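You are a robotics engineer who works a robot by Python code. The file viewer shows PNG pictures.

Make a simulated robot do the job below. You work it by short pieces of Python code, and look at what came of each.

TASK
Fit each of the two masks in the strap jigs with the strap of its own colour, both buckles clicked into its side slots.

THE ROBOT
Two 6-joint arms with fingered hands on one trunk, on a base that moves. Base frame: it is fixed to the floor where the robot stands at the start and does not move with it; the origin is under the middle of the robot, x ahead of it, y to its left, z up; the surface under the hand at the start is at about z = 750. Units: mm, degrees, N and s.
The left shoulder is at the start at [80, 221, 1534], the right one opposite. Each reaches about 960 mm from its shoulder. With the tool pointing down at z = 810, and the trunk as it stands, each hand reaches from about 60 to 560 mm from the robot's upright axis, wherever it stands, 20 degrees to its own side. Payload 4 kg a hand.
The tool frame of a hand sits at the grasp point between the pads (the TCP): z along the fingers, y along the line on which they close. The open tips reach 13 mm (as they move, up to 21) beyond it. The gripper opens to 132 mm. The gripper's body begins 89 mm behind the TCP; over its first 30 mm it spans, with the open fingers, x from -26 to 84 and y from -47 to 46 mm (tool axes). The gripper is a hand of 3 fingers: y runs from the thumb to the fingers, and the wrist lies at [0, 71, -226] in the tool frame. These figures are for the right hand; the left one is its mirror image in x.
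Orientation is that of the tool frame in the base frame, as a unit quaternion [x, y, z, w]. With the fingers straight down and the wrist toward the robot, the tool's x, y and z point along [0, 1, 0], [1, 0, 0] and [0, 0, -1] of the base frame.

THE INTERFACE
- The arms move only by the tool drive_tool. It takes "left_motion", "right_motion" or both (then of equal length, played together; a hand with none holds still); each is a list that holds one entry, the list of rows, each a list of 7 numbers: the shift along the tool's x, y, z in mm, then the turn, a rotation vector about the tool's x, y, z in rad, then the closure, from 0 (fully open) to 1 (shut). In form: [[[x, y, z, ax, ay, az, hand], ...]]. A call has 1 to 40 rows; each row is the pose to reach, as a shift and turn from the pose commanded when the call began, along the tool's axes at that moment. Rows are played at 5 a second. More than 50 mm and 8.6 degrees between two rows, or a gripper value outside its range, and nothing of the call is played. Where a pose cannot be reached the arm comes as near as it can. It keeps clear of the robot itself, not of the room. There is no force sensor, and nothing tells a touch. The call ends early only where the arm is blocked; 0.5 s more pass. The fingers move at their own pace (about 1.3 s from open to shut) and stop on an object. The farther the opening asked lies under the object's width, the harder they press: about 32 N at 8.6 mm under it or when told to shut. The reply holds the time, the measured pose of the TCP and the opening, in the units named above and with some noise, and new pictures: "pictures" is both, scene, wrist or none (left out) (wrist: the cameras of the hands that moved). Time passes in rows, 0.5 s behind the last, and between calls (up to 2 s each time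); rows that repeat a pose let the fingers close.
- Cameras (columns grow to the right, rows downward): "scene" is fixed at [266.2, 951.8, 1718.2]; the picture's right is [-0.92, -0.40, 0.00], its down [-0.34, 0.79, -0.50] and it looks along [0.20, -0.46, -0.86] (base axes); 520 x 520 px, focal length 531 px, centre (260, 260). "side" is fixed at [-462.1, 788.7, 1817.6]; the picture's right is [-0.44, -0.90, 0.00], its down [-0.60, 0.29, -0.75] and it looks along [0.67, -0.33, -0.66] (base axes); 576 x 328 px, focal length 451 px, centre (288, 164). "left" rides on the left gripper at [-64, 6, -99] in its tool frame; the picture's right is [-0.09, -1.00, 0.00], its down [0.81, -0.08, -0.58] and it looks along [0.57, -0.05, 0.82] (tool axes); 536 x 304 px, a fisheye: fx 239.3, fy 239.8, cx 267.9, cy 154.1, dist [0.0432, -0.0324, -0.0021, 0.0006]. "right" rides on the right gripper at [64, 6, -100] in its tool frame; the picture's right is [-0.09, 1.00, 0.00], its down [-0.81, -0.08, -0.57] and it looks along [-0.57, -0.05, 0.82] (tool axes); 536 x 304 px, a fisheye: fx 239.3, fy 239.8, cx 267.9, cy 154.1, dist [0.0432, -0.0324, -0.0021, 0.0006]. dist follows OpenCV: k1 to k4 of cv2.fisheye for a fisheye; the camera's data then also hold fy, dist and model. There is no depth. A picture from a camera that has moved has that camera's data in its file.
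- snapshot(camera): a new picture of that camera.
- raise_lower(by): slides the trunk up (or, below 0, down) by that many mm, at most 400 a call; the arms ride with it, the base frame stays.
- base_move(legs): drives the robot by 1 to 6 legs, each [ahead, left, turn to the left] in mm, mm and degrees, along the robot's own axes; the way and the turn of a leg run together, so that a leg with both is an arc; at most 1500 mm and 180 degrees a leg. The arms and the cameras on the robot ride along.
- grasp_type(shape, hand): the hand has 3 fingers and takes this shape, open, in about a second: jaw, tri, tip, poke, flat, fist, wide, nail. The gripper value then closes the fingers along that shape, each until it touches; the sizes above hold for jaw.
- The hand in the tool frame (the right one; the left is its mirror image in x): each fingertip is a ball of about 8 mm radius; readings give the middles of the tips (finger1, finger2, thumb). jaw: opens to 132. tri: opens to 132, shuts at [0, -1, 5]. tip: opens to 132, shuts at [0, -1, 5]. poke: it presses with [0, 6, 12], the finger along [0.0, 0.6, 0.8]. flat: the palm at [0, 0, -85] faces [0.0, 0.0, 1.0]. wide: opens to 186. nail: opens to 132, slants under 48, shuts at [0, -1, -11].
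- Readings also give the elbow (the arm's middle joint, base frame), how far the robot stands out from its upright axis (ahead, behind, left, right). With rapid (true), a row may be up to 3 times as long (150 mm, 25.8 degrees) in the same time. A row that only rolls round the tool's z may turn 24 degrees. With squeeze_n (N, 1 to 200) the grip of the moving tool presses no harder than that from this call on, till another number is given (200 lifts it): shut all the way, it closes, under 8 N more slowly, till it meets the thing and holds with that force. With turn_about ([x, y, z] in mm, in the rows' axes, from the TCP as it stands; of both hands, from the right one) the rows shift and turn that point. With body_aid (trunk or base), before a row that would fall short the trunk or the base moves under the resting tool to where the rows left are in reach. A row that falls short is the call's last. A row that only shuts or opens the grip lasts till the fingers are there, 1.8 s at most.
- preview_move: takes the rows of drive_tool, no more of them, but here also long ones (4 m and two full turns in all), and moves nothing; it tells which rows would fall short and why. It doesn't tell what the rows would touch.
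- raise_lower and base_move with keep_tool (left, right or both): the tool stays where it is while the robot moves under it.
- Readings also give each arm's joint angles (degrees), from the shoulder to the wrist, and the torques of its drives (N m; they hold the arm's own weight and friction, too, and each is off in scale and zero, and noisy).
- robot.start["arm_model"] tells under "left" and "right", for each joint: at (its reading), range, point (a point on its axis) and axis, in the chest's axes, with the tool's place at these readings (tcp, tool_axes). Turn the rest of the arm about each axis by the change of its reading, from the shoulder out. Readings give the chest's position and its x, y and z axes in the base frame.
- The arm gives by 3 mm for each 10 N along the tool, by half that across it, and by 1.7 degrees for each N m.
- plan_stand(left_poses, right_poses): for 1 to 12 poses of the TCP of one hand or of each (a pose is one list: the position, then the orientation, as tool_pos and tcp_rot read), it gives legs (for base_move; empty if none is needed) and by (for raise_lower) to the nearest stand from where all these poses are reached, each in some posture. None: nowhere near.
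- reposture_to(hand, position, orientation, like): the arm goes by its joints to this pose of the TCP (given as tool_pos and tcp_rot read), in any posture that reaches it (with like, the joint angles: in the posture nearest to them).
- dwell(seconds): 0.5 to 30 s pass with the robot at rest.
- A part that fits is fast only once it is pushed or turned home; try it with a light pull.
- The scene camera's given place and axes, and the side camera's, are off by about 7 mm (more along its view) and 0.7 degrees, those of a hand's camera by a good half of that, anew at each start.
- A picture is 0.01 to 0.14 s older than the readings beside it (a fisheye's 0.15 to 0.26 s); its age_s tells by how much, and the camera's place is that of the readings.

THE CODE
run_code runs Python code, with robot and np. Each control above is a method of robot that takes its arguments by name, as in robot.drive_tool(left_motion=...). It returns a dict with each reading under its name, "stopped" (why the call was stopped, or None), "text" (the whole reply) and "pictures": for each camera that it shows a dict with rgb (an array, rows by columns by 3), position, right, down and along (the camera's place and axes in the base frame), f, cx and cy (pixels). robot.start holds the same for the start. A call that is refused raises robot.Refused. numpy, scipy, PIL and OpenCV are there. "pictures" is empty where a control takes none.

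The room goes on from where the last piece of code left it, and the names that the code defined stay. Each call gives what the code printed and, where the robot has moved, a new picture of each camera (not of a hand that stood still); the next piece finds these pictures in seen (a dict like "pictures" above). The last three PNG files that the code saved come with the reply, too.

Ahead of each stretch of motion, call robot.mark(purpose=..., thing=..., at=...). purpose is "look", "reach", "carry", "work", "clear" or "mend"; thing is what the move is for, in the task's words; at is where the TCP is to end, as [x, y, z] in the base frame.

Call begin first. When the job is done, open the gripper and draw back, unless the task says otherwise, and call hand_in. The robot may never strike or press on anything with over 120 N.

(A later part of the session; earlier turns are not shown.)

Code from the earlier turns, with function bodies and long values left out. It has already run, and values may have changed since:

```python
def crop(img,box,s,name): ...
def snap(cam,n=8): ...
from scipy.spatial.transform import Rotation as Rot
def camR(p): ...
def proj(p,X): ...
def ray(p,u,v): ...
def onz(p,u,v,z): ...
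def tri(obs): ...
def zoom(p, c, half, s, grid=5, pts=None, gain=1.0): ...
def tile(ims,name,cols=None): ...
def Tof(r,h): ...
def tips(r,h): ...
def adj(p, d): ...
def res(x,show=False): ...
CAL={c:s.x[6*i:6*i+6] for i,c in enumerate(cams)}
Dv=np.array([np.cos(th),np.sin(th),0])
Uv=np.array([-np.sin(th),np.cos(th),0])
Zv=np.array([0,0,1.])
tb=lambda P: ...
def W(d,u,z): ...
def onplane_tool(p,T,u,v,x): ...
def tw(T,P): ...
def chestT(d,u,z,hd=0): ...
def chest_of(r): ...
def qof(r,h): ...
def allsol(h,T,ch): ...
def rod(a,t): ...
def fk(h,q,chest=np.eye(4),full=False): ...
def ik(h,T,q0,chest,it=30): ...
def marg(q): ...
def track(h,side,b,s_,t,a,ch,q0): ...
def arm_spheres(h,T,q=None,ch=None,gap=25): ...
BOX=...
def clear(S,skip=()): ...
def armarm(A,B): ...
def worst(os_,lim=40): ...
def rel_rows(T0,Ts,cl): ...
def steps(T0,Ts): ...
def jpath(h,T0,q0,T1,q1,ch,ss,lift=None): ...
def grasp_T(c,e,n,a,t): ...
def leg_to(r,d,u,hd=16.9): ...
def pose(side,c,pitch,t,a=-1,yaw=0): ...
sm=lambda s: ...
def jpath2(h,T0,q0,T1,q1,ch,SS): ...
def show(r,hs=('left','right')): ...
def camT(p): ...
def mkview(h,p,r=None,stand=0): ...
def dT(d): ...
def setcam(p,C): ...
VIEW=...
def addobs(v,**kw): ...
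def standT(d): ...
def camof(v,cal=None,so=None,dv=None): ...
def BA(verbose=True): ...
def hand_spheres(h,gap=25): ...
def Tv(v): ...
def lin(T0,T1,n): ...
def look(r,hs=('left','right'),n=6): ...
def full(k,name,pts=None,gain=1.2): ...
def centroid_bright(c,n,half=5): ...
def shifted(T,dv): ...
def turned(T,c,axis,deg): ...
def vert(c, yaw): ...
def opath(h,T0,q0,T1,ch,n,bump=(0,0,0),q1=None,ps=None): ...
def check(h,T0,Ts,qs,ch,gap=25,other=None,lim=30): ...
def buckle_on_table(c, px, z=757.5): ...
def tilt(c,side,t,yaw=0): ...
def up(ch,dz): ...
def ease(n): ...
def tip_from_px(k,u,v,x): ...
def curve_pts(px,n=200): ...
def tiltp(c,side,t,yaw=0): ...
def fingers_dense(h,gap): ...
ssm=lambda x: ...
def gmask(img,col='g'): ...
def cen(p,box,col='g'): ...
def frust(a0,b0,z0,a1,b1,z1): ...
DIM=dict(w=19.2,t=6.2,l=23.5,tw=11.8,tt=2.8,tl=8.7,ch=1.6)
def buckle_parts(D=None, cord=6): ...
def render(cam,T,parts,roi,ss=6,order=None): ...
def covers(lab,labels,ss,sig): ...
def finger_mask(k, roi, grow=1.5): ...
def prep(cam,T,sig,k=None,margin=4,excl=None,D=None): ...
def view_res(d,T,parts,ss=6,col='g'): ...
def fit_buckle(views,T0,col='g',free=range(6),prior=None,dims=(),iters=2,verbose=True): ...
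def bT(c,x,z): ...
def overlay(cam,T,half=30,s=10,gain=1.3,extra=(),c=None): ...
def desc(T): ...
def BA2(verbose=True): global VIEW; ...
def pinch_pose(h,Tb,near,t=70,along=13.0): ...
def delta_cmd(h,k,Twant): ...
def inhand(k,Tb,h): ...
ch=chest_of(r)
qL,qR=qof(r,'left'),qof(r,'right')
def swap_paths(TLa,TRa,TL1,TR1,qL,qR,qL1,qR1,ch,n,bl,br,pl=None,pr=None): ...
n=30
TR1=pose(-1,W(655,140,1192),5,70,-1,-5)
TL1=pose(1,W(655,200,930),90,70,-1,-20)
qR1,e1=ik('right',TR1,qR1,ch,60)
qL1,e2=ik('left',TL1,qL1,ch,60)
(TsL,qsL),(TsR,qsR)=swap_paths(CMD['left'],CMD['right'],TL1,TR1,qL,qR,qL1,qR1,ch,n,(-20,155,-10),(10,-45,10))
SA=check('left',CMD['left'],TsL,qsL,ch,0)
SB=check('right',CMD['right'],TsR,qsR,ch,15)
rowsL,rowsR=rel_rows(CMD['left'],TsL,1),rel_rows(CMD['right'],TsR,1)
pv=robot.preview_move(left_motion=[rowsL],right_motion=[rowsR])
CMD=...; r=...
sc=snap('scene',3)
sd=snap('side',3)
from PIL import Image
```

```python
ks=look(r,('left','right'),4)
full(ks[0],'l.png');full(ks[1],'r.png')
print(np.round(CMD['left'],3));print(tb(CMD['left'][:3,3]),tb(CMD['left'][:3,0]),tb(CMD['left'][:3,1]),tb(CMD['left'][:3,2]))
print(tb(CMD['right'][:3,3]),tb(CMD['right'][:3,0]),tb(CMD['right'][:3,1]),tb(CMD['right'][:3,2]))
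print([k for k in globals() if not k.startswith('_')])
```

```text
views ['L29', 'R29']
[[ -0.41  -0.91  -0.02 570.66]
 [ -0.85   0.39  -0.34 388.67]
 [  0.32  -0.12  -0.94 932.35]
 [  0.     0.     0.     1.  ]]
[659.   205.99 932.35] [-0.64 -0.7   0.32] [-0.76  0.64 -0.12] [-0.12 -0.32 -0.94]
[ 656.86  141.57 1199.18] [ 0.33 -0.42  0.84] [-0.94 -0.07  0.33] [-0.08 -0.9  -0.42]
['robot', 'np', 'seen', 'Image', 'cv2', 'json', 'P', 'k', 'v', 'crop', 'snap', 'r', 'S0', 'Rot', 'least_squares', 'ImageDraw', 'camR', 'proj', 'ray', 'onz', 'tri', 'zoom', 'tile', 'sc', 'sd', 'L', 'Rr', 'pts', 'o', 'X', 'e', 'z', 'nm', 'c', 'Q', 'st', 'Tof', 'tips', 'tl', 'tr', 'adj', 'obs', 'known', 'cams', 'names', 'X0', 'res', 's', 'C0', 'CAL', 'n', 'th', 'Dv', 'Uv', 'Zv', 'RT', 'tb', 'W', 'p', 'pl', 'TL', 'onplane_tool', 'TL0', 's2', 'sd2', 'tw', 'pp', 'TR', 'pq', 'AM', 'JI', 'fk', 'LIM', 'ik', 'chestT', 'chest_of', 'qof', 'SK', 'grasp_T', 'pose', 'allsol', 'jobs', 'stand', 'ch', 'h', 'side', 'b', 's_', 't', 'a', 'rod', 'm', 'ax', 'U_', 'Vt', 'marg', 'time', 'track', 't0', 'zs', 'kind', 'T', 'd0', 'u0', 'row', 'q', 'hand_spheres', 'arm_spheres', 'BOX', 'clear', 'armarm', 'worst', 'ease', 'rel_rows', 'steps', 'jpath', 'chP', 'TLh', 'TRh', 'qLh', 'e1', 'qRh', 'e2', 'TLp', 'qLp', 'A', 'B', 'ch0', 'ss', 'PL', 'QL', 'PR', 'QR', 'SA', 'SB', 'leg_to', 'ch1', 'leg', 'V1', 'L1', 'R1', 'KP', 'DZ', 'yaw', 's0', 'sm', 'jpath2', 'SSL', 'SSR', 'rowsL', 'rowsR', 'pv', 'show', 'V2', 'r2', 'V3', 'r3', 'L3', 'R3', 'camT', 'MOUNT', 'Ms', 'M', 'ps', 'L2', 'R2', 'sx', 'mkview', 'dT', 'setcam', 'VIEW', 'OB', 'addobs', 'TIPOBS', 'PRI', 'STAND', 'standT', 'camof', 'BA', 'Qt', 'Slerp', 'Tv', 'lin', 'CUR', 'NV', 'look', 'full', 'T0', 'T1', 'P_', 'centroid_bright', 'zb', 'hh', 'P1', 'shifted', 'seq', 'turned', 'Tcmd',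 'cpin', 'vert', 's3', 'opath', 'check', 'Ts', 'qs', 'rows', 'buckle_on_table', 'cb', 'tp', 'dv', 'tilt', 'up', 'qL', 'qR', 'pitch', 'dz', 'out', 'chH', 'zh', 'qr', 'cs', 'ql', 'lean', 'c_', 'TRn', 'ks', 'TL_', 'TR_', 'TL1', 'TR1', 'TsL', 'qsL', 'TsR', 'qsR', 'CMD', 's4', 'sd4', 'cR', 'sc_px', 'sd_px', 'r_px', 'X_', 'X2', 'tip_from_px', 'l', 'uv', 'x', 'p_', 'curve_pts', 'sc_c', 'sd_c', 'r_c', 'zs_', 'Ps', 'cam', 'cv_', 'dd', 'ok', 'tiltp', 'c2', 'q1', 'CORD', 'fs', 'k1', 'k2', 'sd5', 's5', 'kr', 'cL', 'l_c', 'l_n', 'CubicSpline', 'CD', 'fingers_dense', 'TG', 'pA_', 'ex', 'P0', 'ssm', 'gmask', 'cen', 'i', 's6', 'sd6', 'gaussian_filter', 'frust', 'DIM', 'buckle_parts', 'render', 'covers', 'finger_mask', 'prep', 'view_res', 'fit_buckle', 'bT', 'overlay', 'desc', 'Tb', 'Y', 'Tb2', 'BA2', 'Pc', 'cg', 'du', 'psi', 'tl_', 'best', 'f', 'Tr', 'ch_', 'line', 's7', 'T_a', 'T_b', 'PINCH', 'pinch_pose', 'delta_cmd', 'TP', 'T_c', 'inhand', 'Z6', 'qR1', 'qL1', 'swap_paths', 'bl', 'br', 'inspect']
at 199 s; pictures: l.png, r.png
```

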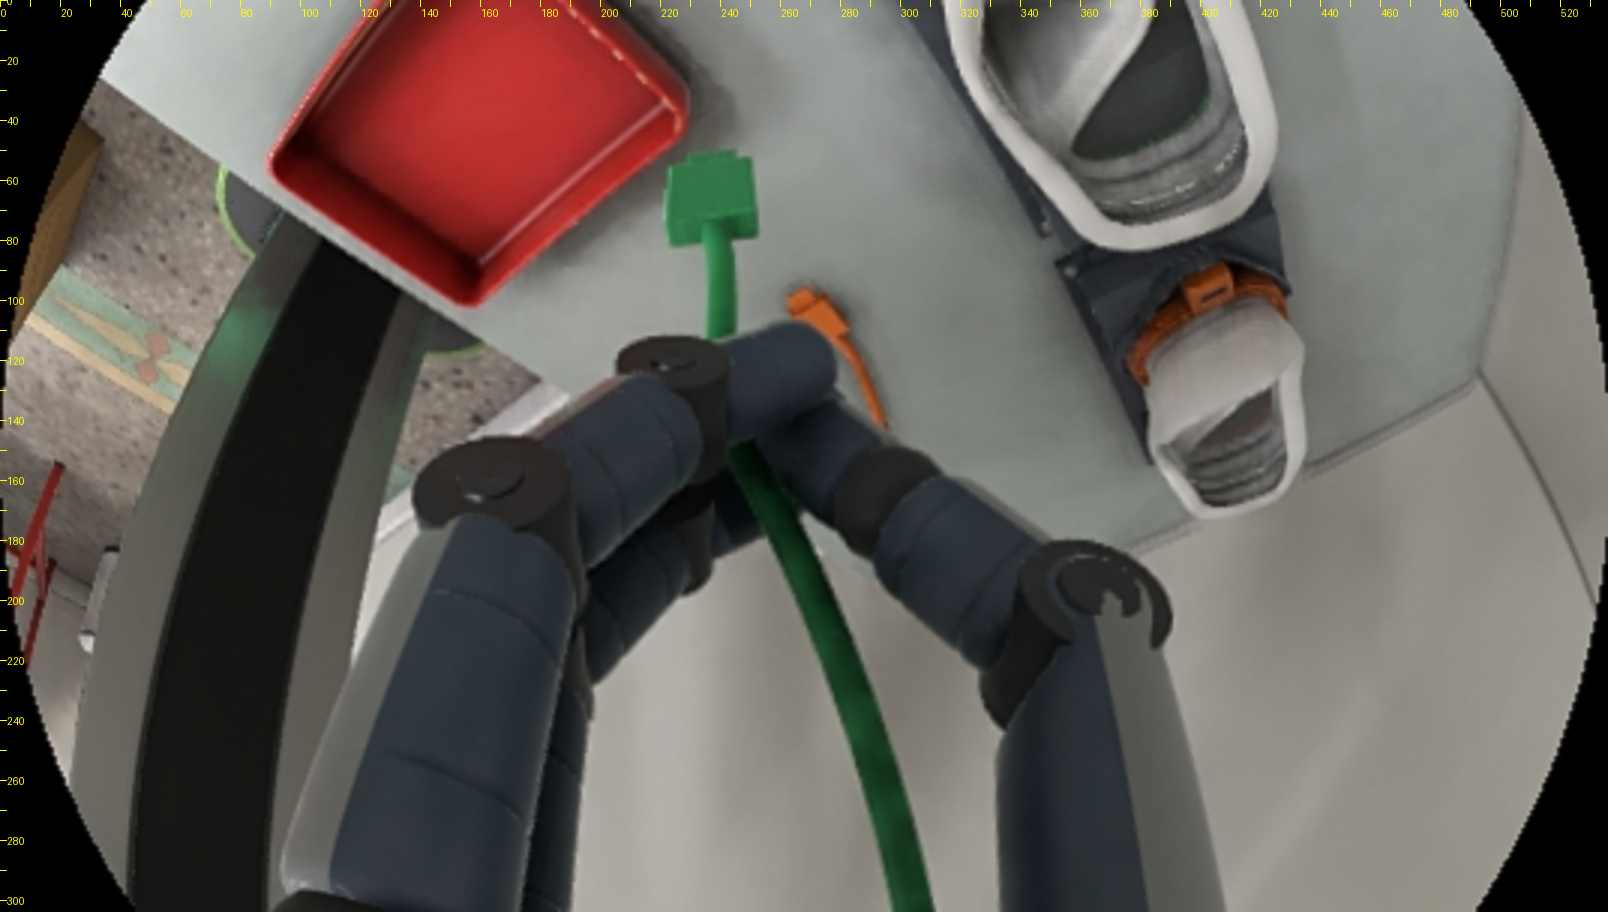

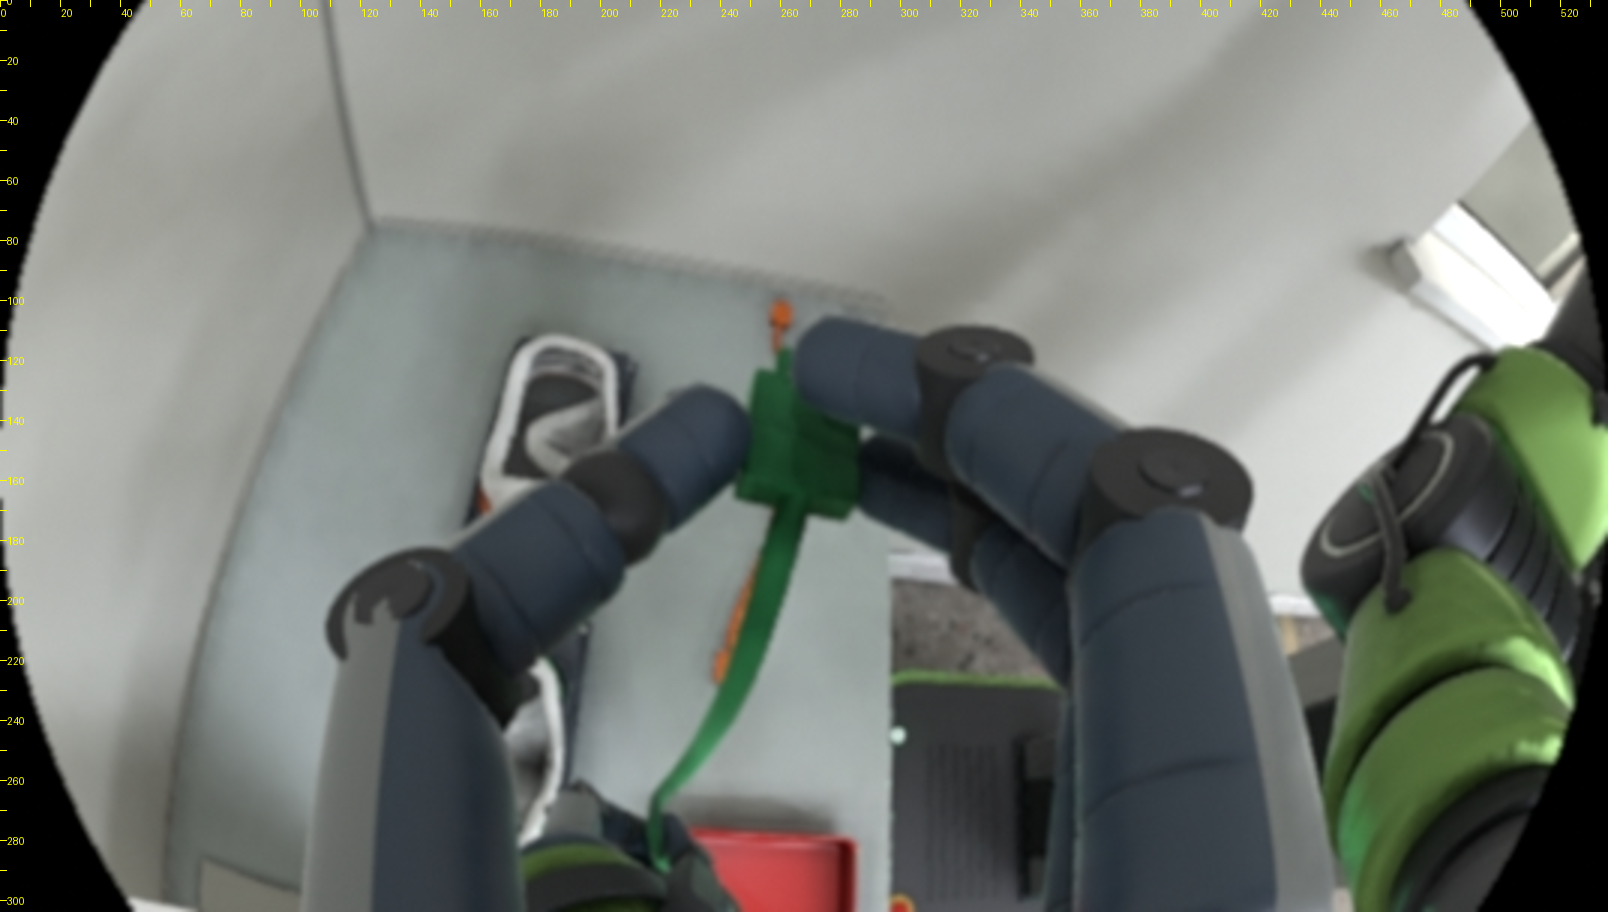

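```python
scc=adj(sc,CAL['scene']);sdc=adj(sd,CAL['side'])
X=tri([(camof('L29'),237,64),(scc,237.0,205.5)]) if True else None
print(X)
zoom(scc,(237,203),20,14,gain=1.2).save('a.png')
```

```text
(array([560.66, 392.94, 861.57]), [[0.8, 2.6], [-0.4, 0.9]])
at 199 s; pictures: a.png
```

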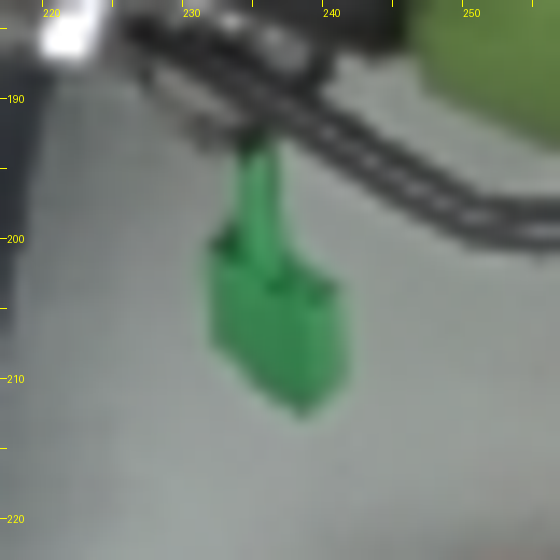

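```python
print(tb(X[0]))
x0=Rot.from_euler('z',-35,degrees=True).apply(Dv)
Tb=fit_buckle([(camof('L29'),.55),(scc,.6)],bT(X[0]-[0,0,10],x0,Zv),iters=3);desc(Tb)
tile([overlay(camof('L29'),Tb),overlay(scc,Tb,15,20)],'a.png')
ch=chest_of(r)
TLa=pose(1,W(655,182,925),90,70,-1,-20);TLb=pose(1,W(657,195,880),90,70,-1,-15)
Ts=lin(CMD['left'],TLa,4)+[TLa]*1+lin(TLa,TLb,6)
q=qof(r,'left');qs=[]
for T in Ts:
    q,e=ik('left',T,q,ch);qs.append(q)
qs=np.array(qs);S=check('left',CMD['left'],Ts,qs,ch,40,arm_spheres('right',CMD['right'],qof(r,'right'),ch,13))
```

```text
[650.68 212.98 861.57]
rms 0.89 sd [0.06 0.22 0.33 0.1  0.08 0.14] {}
shoulder [651.04 214.15 851.6 ] yaw -32.2 axis lean d -0.4 u -0.3
left steps [10.8  1.1] joint margin 16.9 j7max 155.0 {} other 54
at 199 s; pictures: a.png
```

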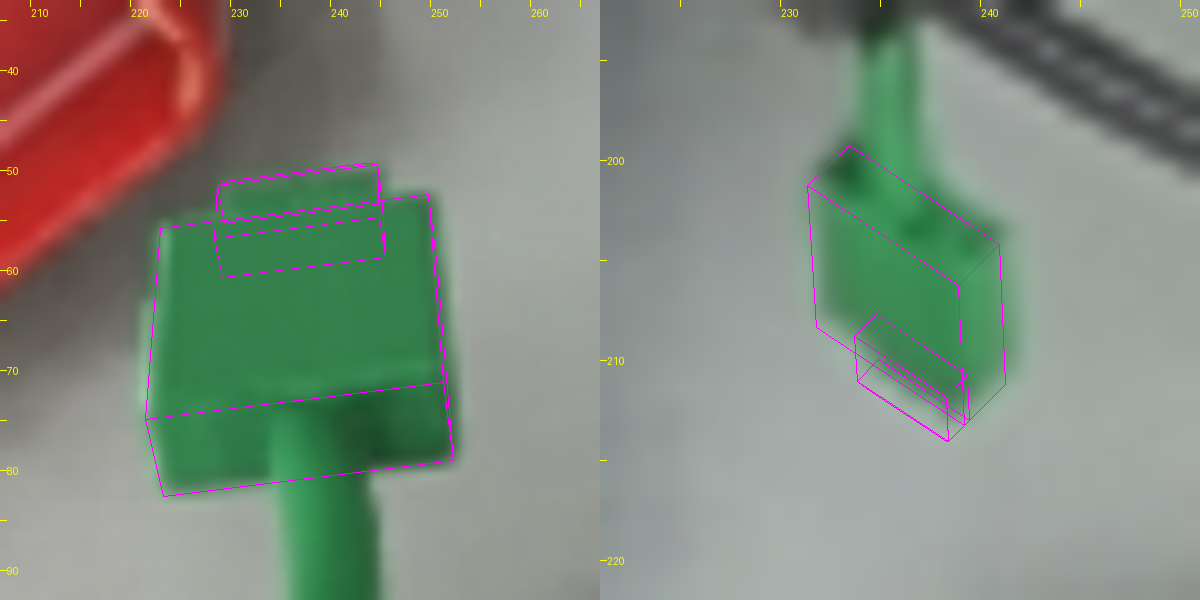

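```python
TLa=pose(1,W(657,172,925),90,70,-1,-20);TLb=pose(1,W(660,192,878),90,70,-1,-22)
Ts=lin(CMD['left'],TLa,7)+[TLa]*1+lin(TLa,TLb,7)
cl=[1]*5+[.92,.84,.76]+[.70]*7
q=qof(r,'left');qs=[]
for T in Ts:
    q,e=ik('left',T,q,ch);qs.append(q)
qs=np.array(qs);S=check('left',CMD['left'],Ts,qs,ch,40,arm_spheres('right',CMD['right'],qof(r,'right'),ch,13))
robot.mark(purpose='reach',thing='second buckle of the green strap',at=[float(x) for x in TLb[:3,3]])
r=robot.drive_tool(left_motion=[rel_rows(CMD['left'],Ts,cl)],pictures='both');CMD['left']=TLb
show(r)
for i in range(6):
    p=robot.snapshot(camera='left');print(p.get('time_s'),cen(p['pictures']['left'],(150,20,400,200)))
ks=look(r,('left',),1);full(ks[0],'l.png')
```

```text
left steps [10.3  0.4] joint margin 16.1 j7max 156.0 {} other 49
t 203.2 stopped None chest [ 113.99  169.48 1436.5 ]
left tcp [664.14 196.62 881.4 ] gap 40.1 tips [[-12.0, 28.2, 4.7], [12.1, 27.5, 4.8], [0.2, -29.4, 3.6]] q [-10.   11.5  86.3  40.7 -67.2 147.3] tq [-0.58 14.36  7.65  0.7   0.45 -0.15]
right tcp [ 656.57  140.4  1199.7 ] gap 12.9 tips [[11.1, 8.6, 2.7], [-11.6, 15.9, 5.3], [0.5, -14.9, 4.1]] q [ -42.9   37.9   85.3  -63.4 -109.4  153.6] tq [-0.27 20.37  6.96 -0.9   0.37 -0.21]
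None (277.5, 162.7, 1109)
None (255.1, 153.6, 1571)
None (241.4, 147.4, 1706)
None (246.6, 143.8, 1360)
None (256.7, 136.7, 1314)
None (286.1, 137.8, 1215)
views ['L30']
at 204 s; pictures: scene, left, side, l.png
```

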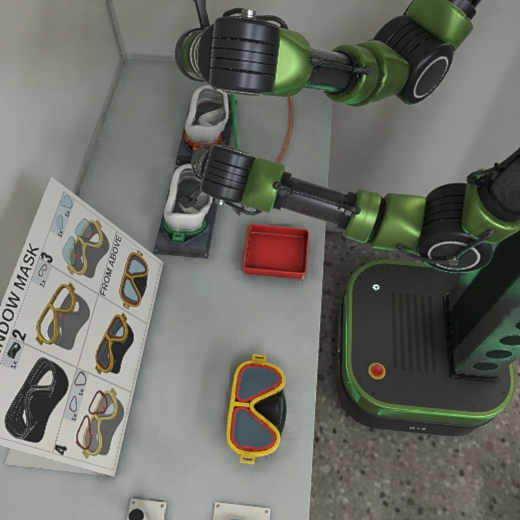

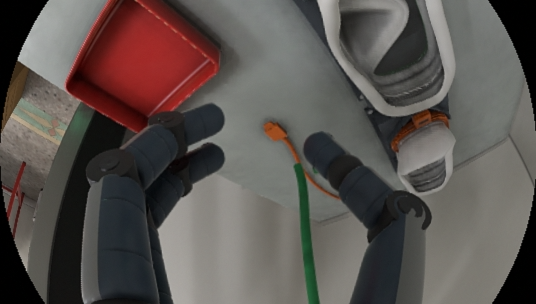

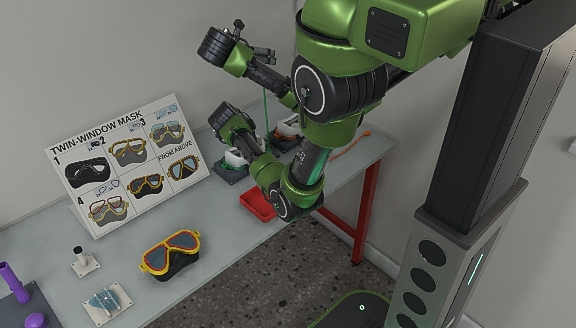

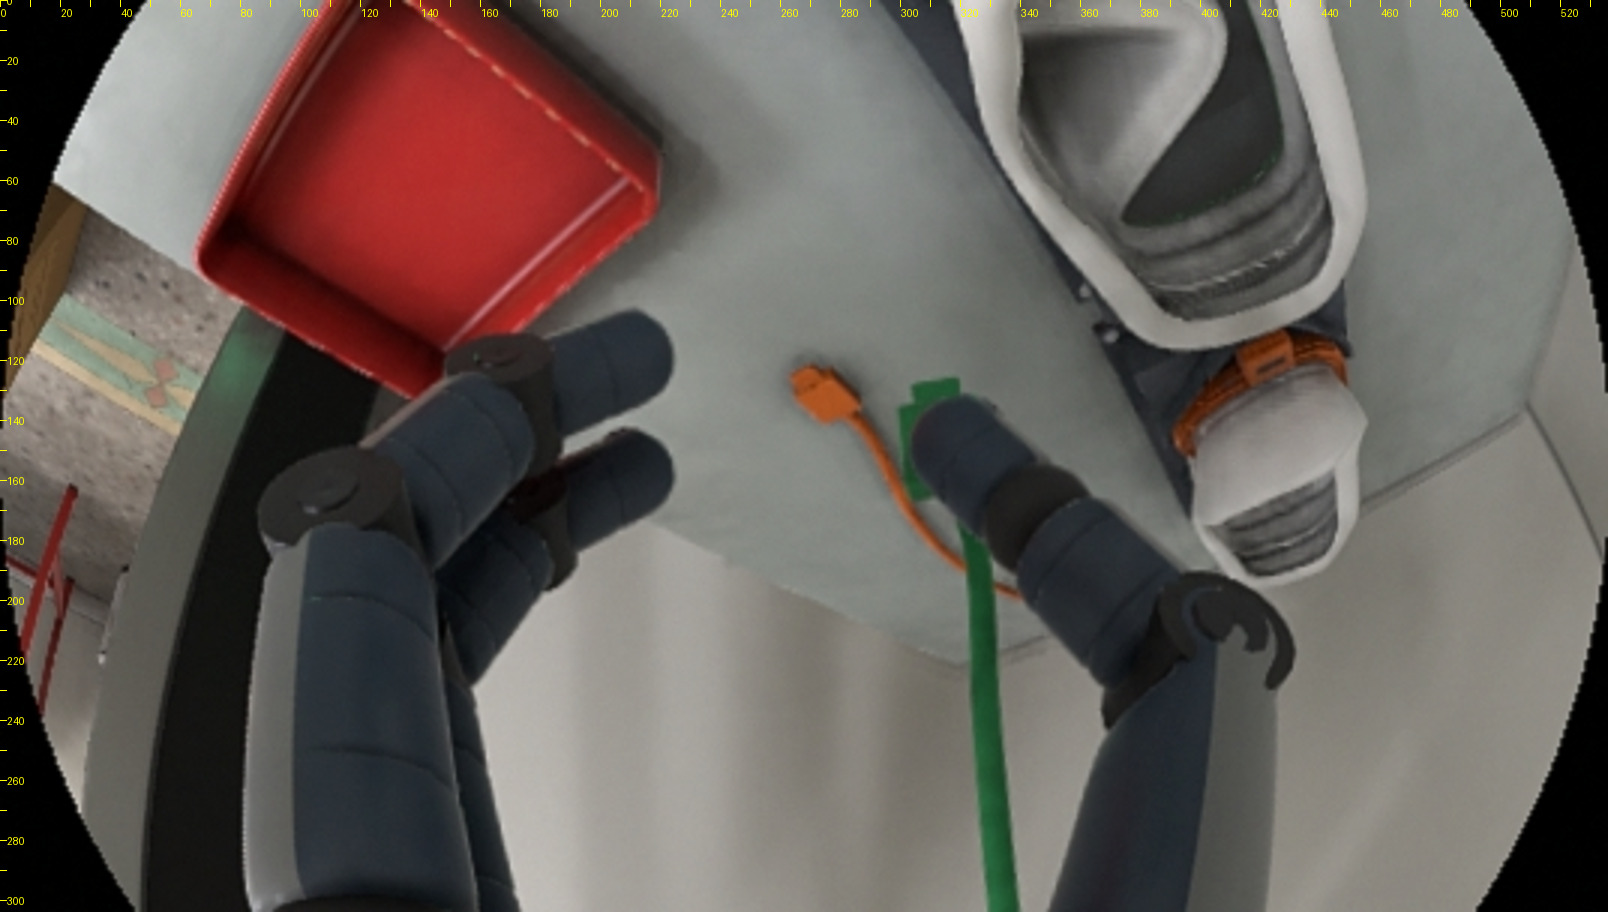

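```python
r=robot.dwell(seconds=20)
for i in range(8):
    p=robot.snapshot(camera='left');print(cen(p['pictures']['left'],(200,80,400,200)),end=' ')
ks=look(r,('left',),1);full(ks[0],'l.png')
```

```text
(283.5, 150.1, 1363) (283.6, 150.0, 1363) (283.5, 150.1, 1365) (283.5, 149.9, 1361) (283.6, 150.1, 1370) (283.5, 149.8, 1355) (283.5, 150.0, 1361) (283.6, 150.1, 1367) views ['L31']
at 226 s; pictures: scene, side, l.png
```

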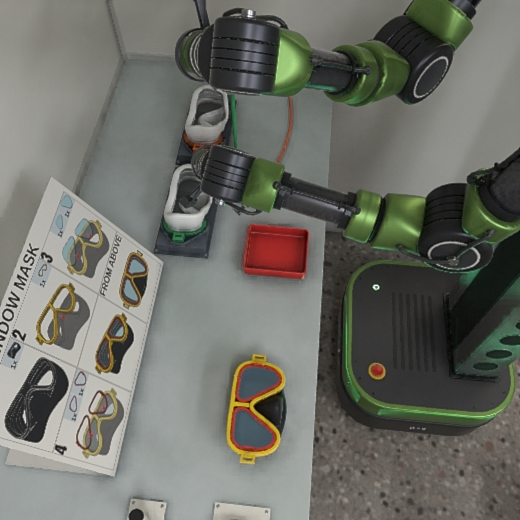

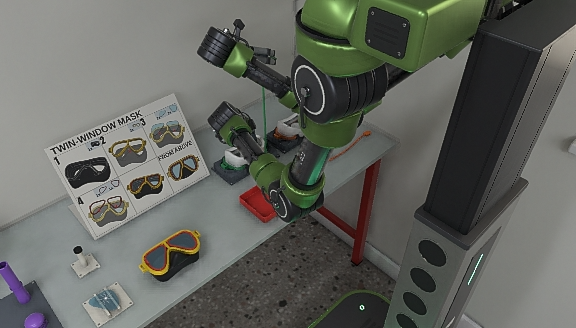

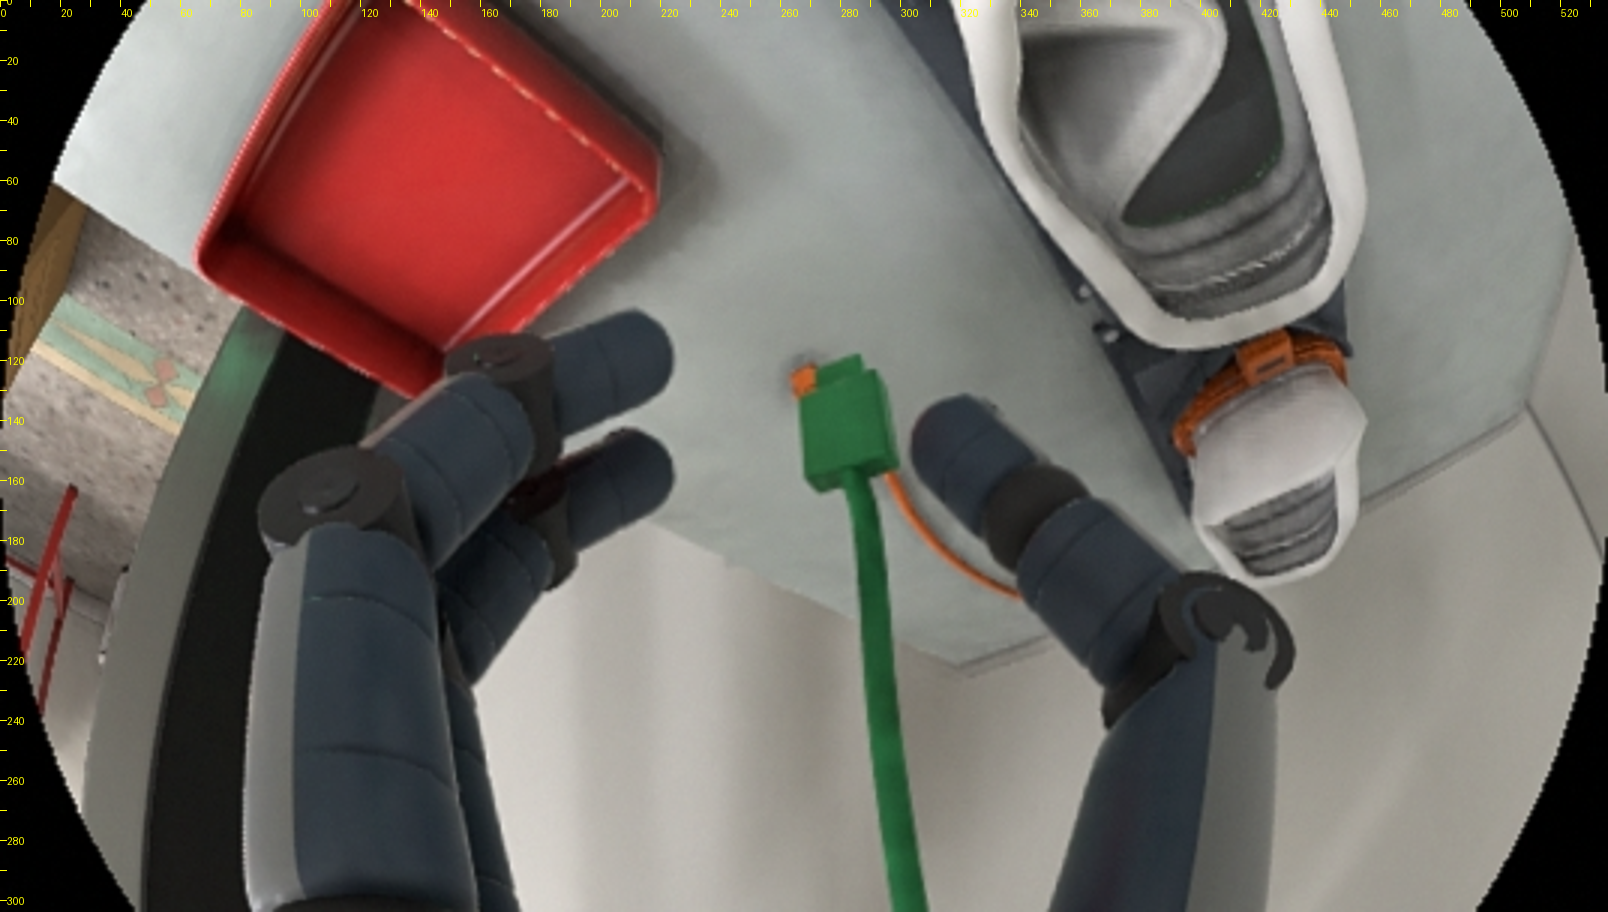

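```python
ks=look(r,('left','right'),8);kl,kr=ks
o,d=ray(camof(kl),282,140);c0=o+d*(855-o[2])/d[2];print(tb(c0))
x0=Rot.from_euler('z',-20,degrees=True).apply(Dv)
Tb=fit_buckle([(camof(kl),.55,kl,4,lambda x,y:(x<272)&(y<133)|(x>291)&(y>157))],bT(c0-[0,0,12],x0,Zv),iters=4);desc(Tb)
print(proj(camof(kr),Tb[:3,3]))
tile([overlay(camof(kl),Tb),overlay(camof(kr),Tb,30,10)],'a.png');full(kr,'r.png')
```

```text
views ['L32', 'R32']
[659.16 167.68 855.  ]
rms 0.48 sd [0.1  0.24 0.19 0.12 0.06 0.13] {}
shoulder [657.32 163.76 843.04] yaw -11.8 axis lean d -0.7 u 2.0
[[216.26 256.02]]
at 226 s; pictures: a.png, r.png
```

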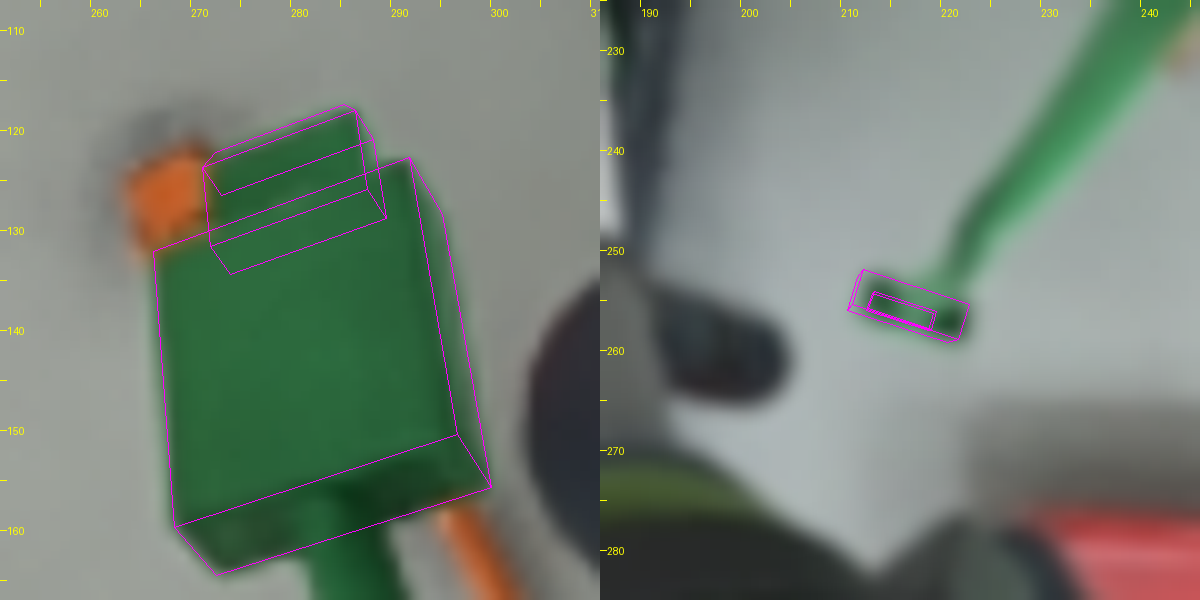

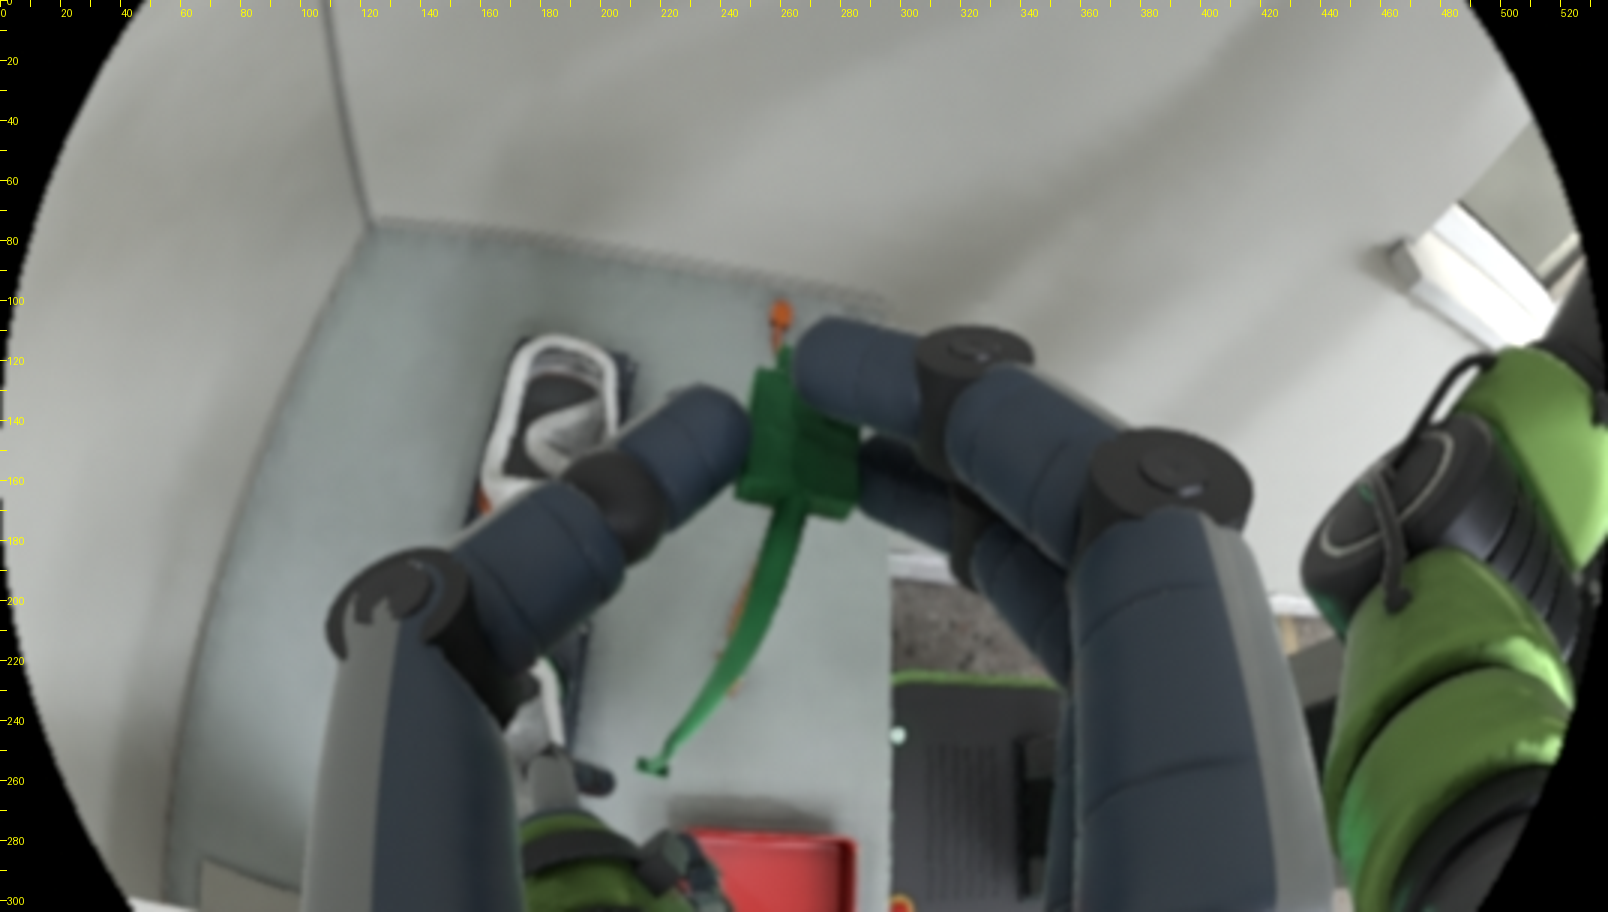

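```python
Tb=fit_buckle([(camof(kl),.55,kl,4,lambda x,y:(x<272)&(y<133)|(x>291)&(y>157)),(camof(kr),.9)],Tb,iters=2);desc(Tb)
TP=pinch_pose('left',Tb,Tv(kl),70,13.5);T1=delta_cmd('left',kl,TP)
Ts=lin(CMD['left'],T1,6);q=qof(r,'left');qs=[]
for T in Ts:
    q,e=ik('left',T,q,ch);qs.append(q)
qs=np.array(qs);S=check('left',CMD['left'],Ts,qs,ch,40,arm_spheres('right',CMD['right'],qof(r,'right'),ch,13))
for T in Ts:print(tw(np.linalg.inv(Tb)@T,VIEW[kl]['tips']).round(0).tolist())
```

```text
rms 0.60 sd [0.09 0.21 0.18 0.13 0.07 0.14] {}
shoulder [657.32 163.76 843.07] yaw -11.6 axis lean d -0.8 u 2.0
left steps [8.  2.6] joint margin 12.9 j7max 159.0 {'maskG': (29.4, 10)} other 97
[[-18.0, 53.0, 26.0], [-29.0, 33.0, 33.0], [26.0, 16.0, 36.0]]
[[-19.0, 48.0, 21.0], [-29.0, 28.0, 29.0], [27.0, 12.0, 32.0]]
[[-19.0, 41.0, 16.0], [-29.0, 20.0, 24.0], [28.0, 7.0, 26.0]]
[[-20.0, 34.0, 11.0], [-29.0, 13.0, 19.0], [28.0, 2.0, 21.0]]
[[-21.0, 28.0, 7.0], [-28.0, 7.0, 15.0], [29.0, -2.0, 17.0]]
[[-21.0, 26.0, 5.0], [-28.0, 4.0, 13.0], [29.0, -4.0, 15.0]]
at 226 s; pictures: none, as the robot has not moved
```

```python
robot.mark(purpose='reach',thing='second buckle of the green strap',at=[float(x) for x in T1[:3,3]])
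r=robot.drive_tool(left_motion=[rel_rows(CMD['left'],Ts,[.70,.70,.71,.73,.75,.76])],pictures='wrist');CMD['left']=T1
show(r)
for i in range(5):
    p=robot.snapshot(camera='left');print(cen(p['pictures']['left'],(200,80,400,200)),end=' ')
ks=look(r,('left','right'),6);kl,kr=ks
Tb1=fit_buckle([(camof(kl),.55,kl,4)],Tb,iters=3);desc(Tb1);inhand(kl,Tb1,'left')
tile([overlay(camof(kl),Tb1,45,8),overlay(camof(kr),Tb1,30,12)],'a.png')
```

```text
t 228.0 stopped None chest [ 113.87  169.42 1436.5 ]
left tcp [662.11 169.65 858.2 ] gap 31.5 tips [[-12.1, 22.9, 5.3], [11.1, 23.5, 4.8], [-0.1, -24.5, 3.8]] q [-14.2   9.2  85.4  34.6 -55.9 159.6] tq [-1.29 13.9   8.4   0.49  0.52 -0.02]
right tcp [ 656.57  140.4  1199.6 ] gap 12.9 tips [[11.1, 8.6, 2.7], [-11.6, 15.9, 5.3], [0.5, -14.9, 4.1]] q [ -42.9   37.9   85.2  -63.4 -109.4  153.6] tq [-0.27 20.09  6.9  -0.98  0.34 -0.21]
(260.8, 155.3, 2083) (260.8, 155.3, 2080) (260.8, 155.2, 2081) (260.8, 155.2, 2082) (260.8, 155.2, 2085) views ['L33', 'R33']
rms 0.87 sd [0.08 0.22 0.17 0.12 0.07 0.16] {}
shoulder [658.28 163.26 841.79] yaw -9.1 axis lean d -2.0 u 1.5
tips in buckle frame (x across, y thickness, z along): [[-13.0, 25.2, 5.4], [-22.2, 5.6, 13.8], [26.5, -2.2, 14.5]] at contact [[-15.8, 1.9, 14.1], [19.4, 0.4, 13.5]]
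at 228 s; pictures: scene, left, side, a.png
```

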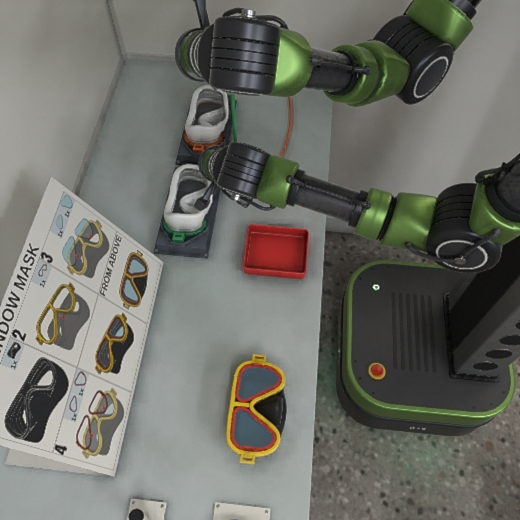

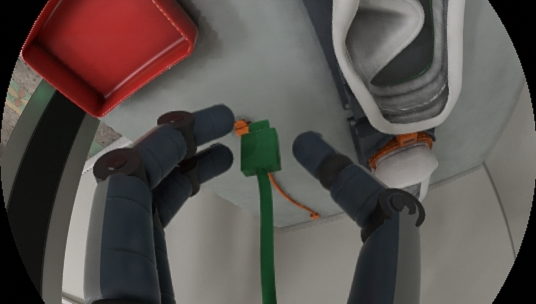

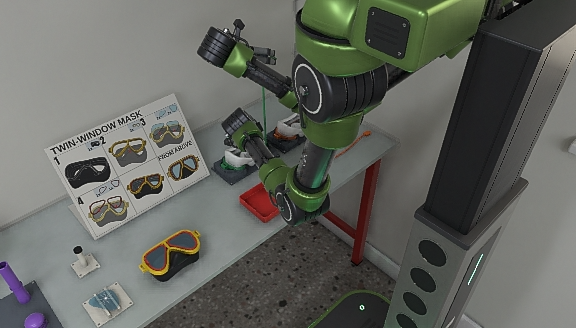

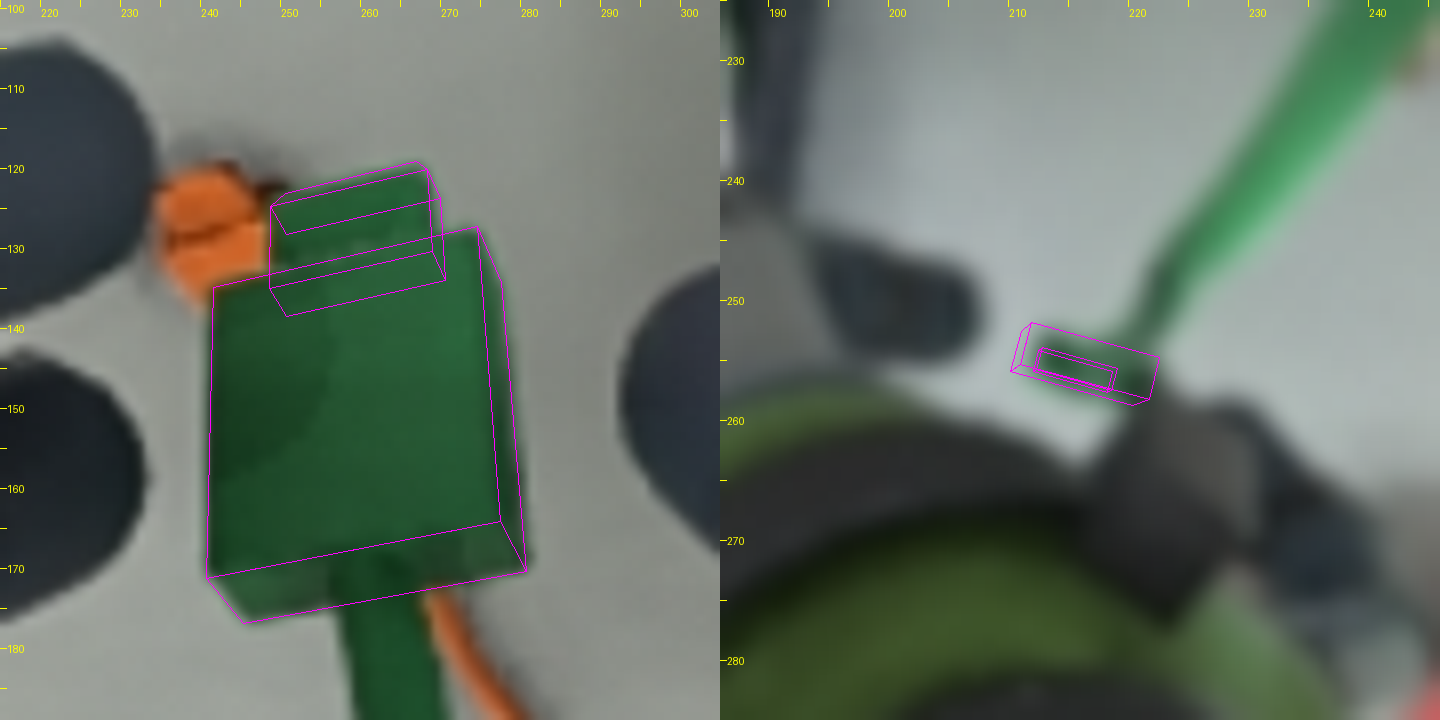

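```python
TP=pinch_pose('left',Tb1,Tv(kl),70,13.5);T1=delta_cmd('left',kl,TP)
T1=lin(CMD['left'],T1,10)[7]
print(steps(CMD['left'],[T1]))
Ts=lin(CMD['left'],T1,2)+[T1]*4
r=robot.drive_tool(left_motion=[rel_rows(CMD['left'],Ts,[.77,.785,.81,.845,.88,1])],squeeze_n=6,pictures='wrist');CMD['left']=T1
show(r)
ks=look(r,('left','right'),6);kl,kr=ks
Tb2=fit_buckle([(camof(kl),.55,kl,4)],Tb1,iters=3);desc(Tb2);inhand(kl,Tb2,'left')
tile([overlay(camof(kl),Tb2,45,8),overlay(camof(kr),Tb2,30,12)],'a.png')
```

```text
(np.float64(2.1354304372231017), np.float64(2.408357801012269))
t 230.5 stopped None chest [ 113.84  169.32 1436.5 ]
left tcp [658.3  169.14 858.6 ] gap 15.2 tips [[-12.3, 11.0, 3.8], [12.8, 15.8, 5.3], [0.2, -14.0, 3.1]] q [-14.8   7.8  86.9  32.9 -54.  161.9] tq [-0.5  13.72  7.08  0.44  0.55 -0.07]
right tcp [ 656.54  140.3  1199.7 ] gap 13.9 tips [[11.1, 8.6, 2.7], [-11.7, 16.7, 6.3], [-0.3, -13.4, 2.4]] q [ -42.9   37.9   85.2  -63.4 -109.4  153.6] tq [-0.46 20.31  6.76 -0.93  0.41 -0.25]
views ['L34', 'R34']
rms 0.52 sd [0.11 0.28 0.17 0.16 0.07 0.16] {}
shoulder [656.13 164.54 841.46] yaw -4.8 axis lean d -5.1 u -1.5
tips in buckle frame (x across, y thickness, z along): [[-1.2, 20.6, 7.4], [-15.6, 1.3, 15.9], [16.8, 0.5, 14.7]] at contact [[-15.7, 2.0, 15.4], [19.3, -0.9, 13.7]]
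at 231 s; pictures: scene, left, side, a.png
```

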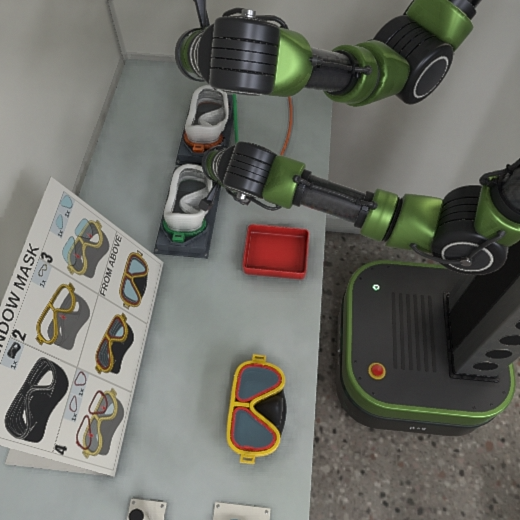

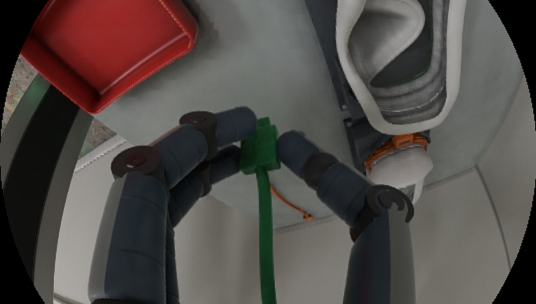

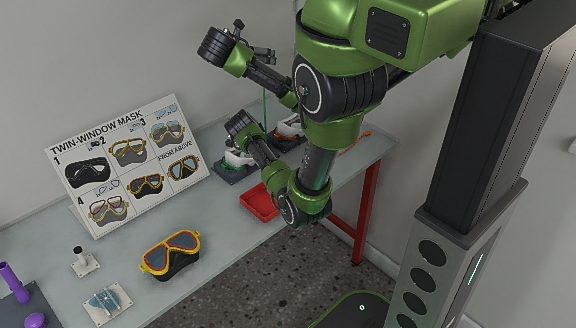

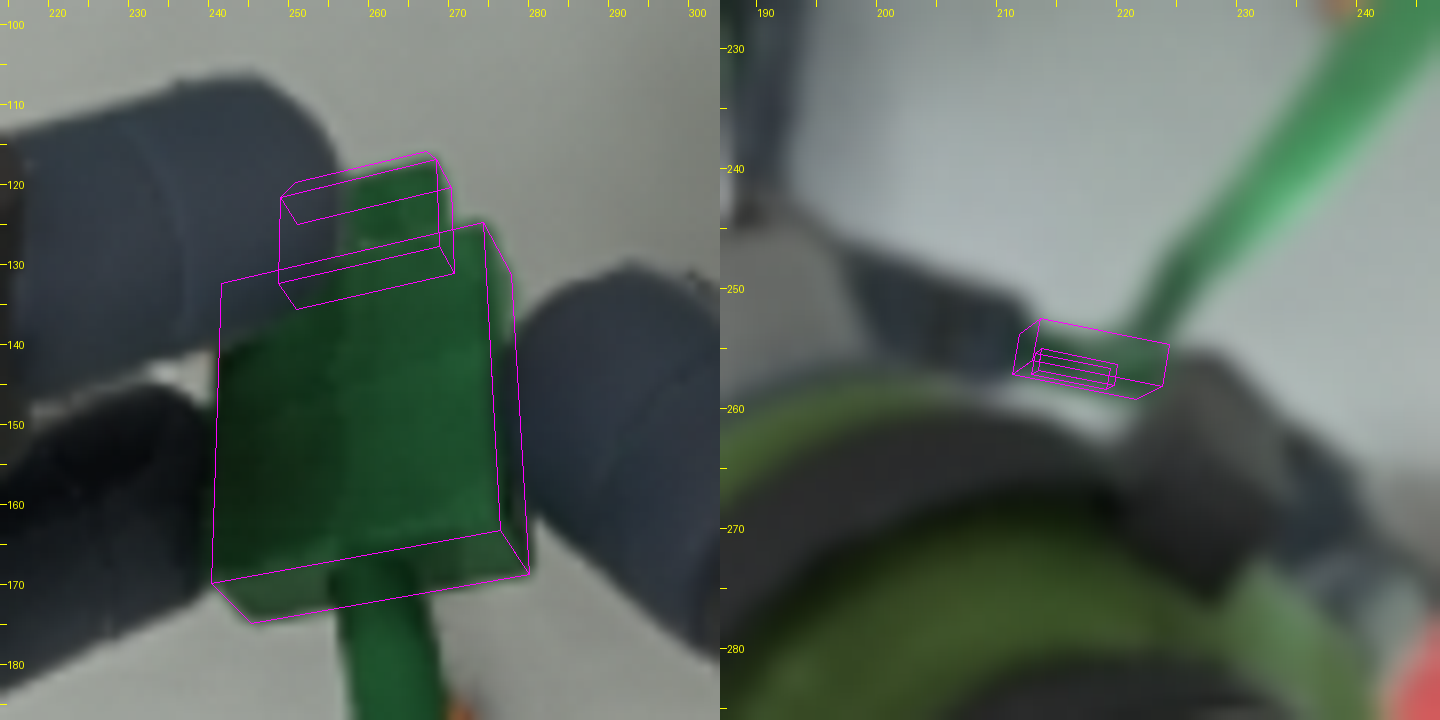

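```python
ks=look(r,('left','right'),10);kl,kr=ks
Tb2=fit_buckle([(camof(kl),.55,kl,4)],Tb2,iters=2);desc(Tb2);inhand(kl,Tb2,'left')
B={'left':np.linalg.inv(Tv(kl))@Tb2}
# right: initial guess from nominal pinch
Tn=bT(W(655,127,1192),Dv,Uv);Bn=np.linalg.inv(pinch_pose('right',Tn,Tv(kr),70,13))@Tn
TbR=fit_buckle([(camof(kr),.9,kr,4)],Tv(kr)@Bn,iters=4);desc(TbR);inhand(kr,TbR,'right')
B['right']=np.linalg.inv(Tv(kr))@TbR
tile([overlay(camof(kl),Tb2,45,8),overlay(camof(kr),TbR,45,8,gain=1.8)],'a.png')
for h in B:print(h,np.round(B[h],3))
```

```text
views ['L35', 'R35']
rms 0.49 sd [0.11 0.27 0.17 0.15 0.07 0.16] {}
shoulder [656.13 164.54 841.46] yaw -4.8 axis lean d -5.1 u -1.5
tips in buckle frame (x across, y thickness, z along): [[-1.2, 20.6, 7.4], [-15.6, 1.3, 15.9], [16.8, 0.5, 14.7]] at contact [[-15.7, 2.0, 15.4], [19.3, -0.9, 13.7]]
rms 0.67 sd [0.18 0.6  0.39 0.32 0.12 0.29] {}
shoulder [ 652.93  125.44 1191.96] yaw 0.5 axis lean d -0.6 u 87.9
tips in buckle frame (x across, y thickness, z along): [[0.3, -18.2, 9.2], [-16.0, -0.8, 14.6], [16.4, -0.3, 15.1]] at contact [[-15.6, -0.7, 15.5], [19.5, 1.5, 13.4]]
left [[-0.39 -0.82  0.41  1.26]
 [-0.91  0.4  -0.07  2.03]
 [-0.11 -0.4  -0.91 18.56]
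 [ 0.    0.    0.    1.  ]]
right [[ 0.37 -0.84 -0.4  -0.62]
 [-0.92 -0.38 -0.05  2.32]
 [-0.11  0.39 -0.92 18.14]
 [ 0.    0.    0.    1.  ]]
at 231 s; pictures: a.png
```

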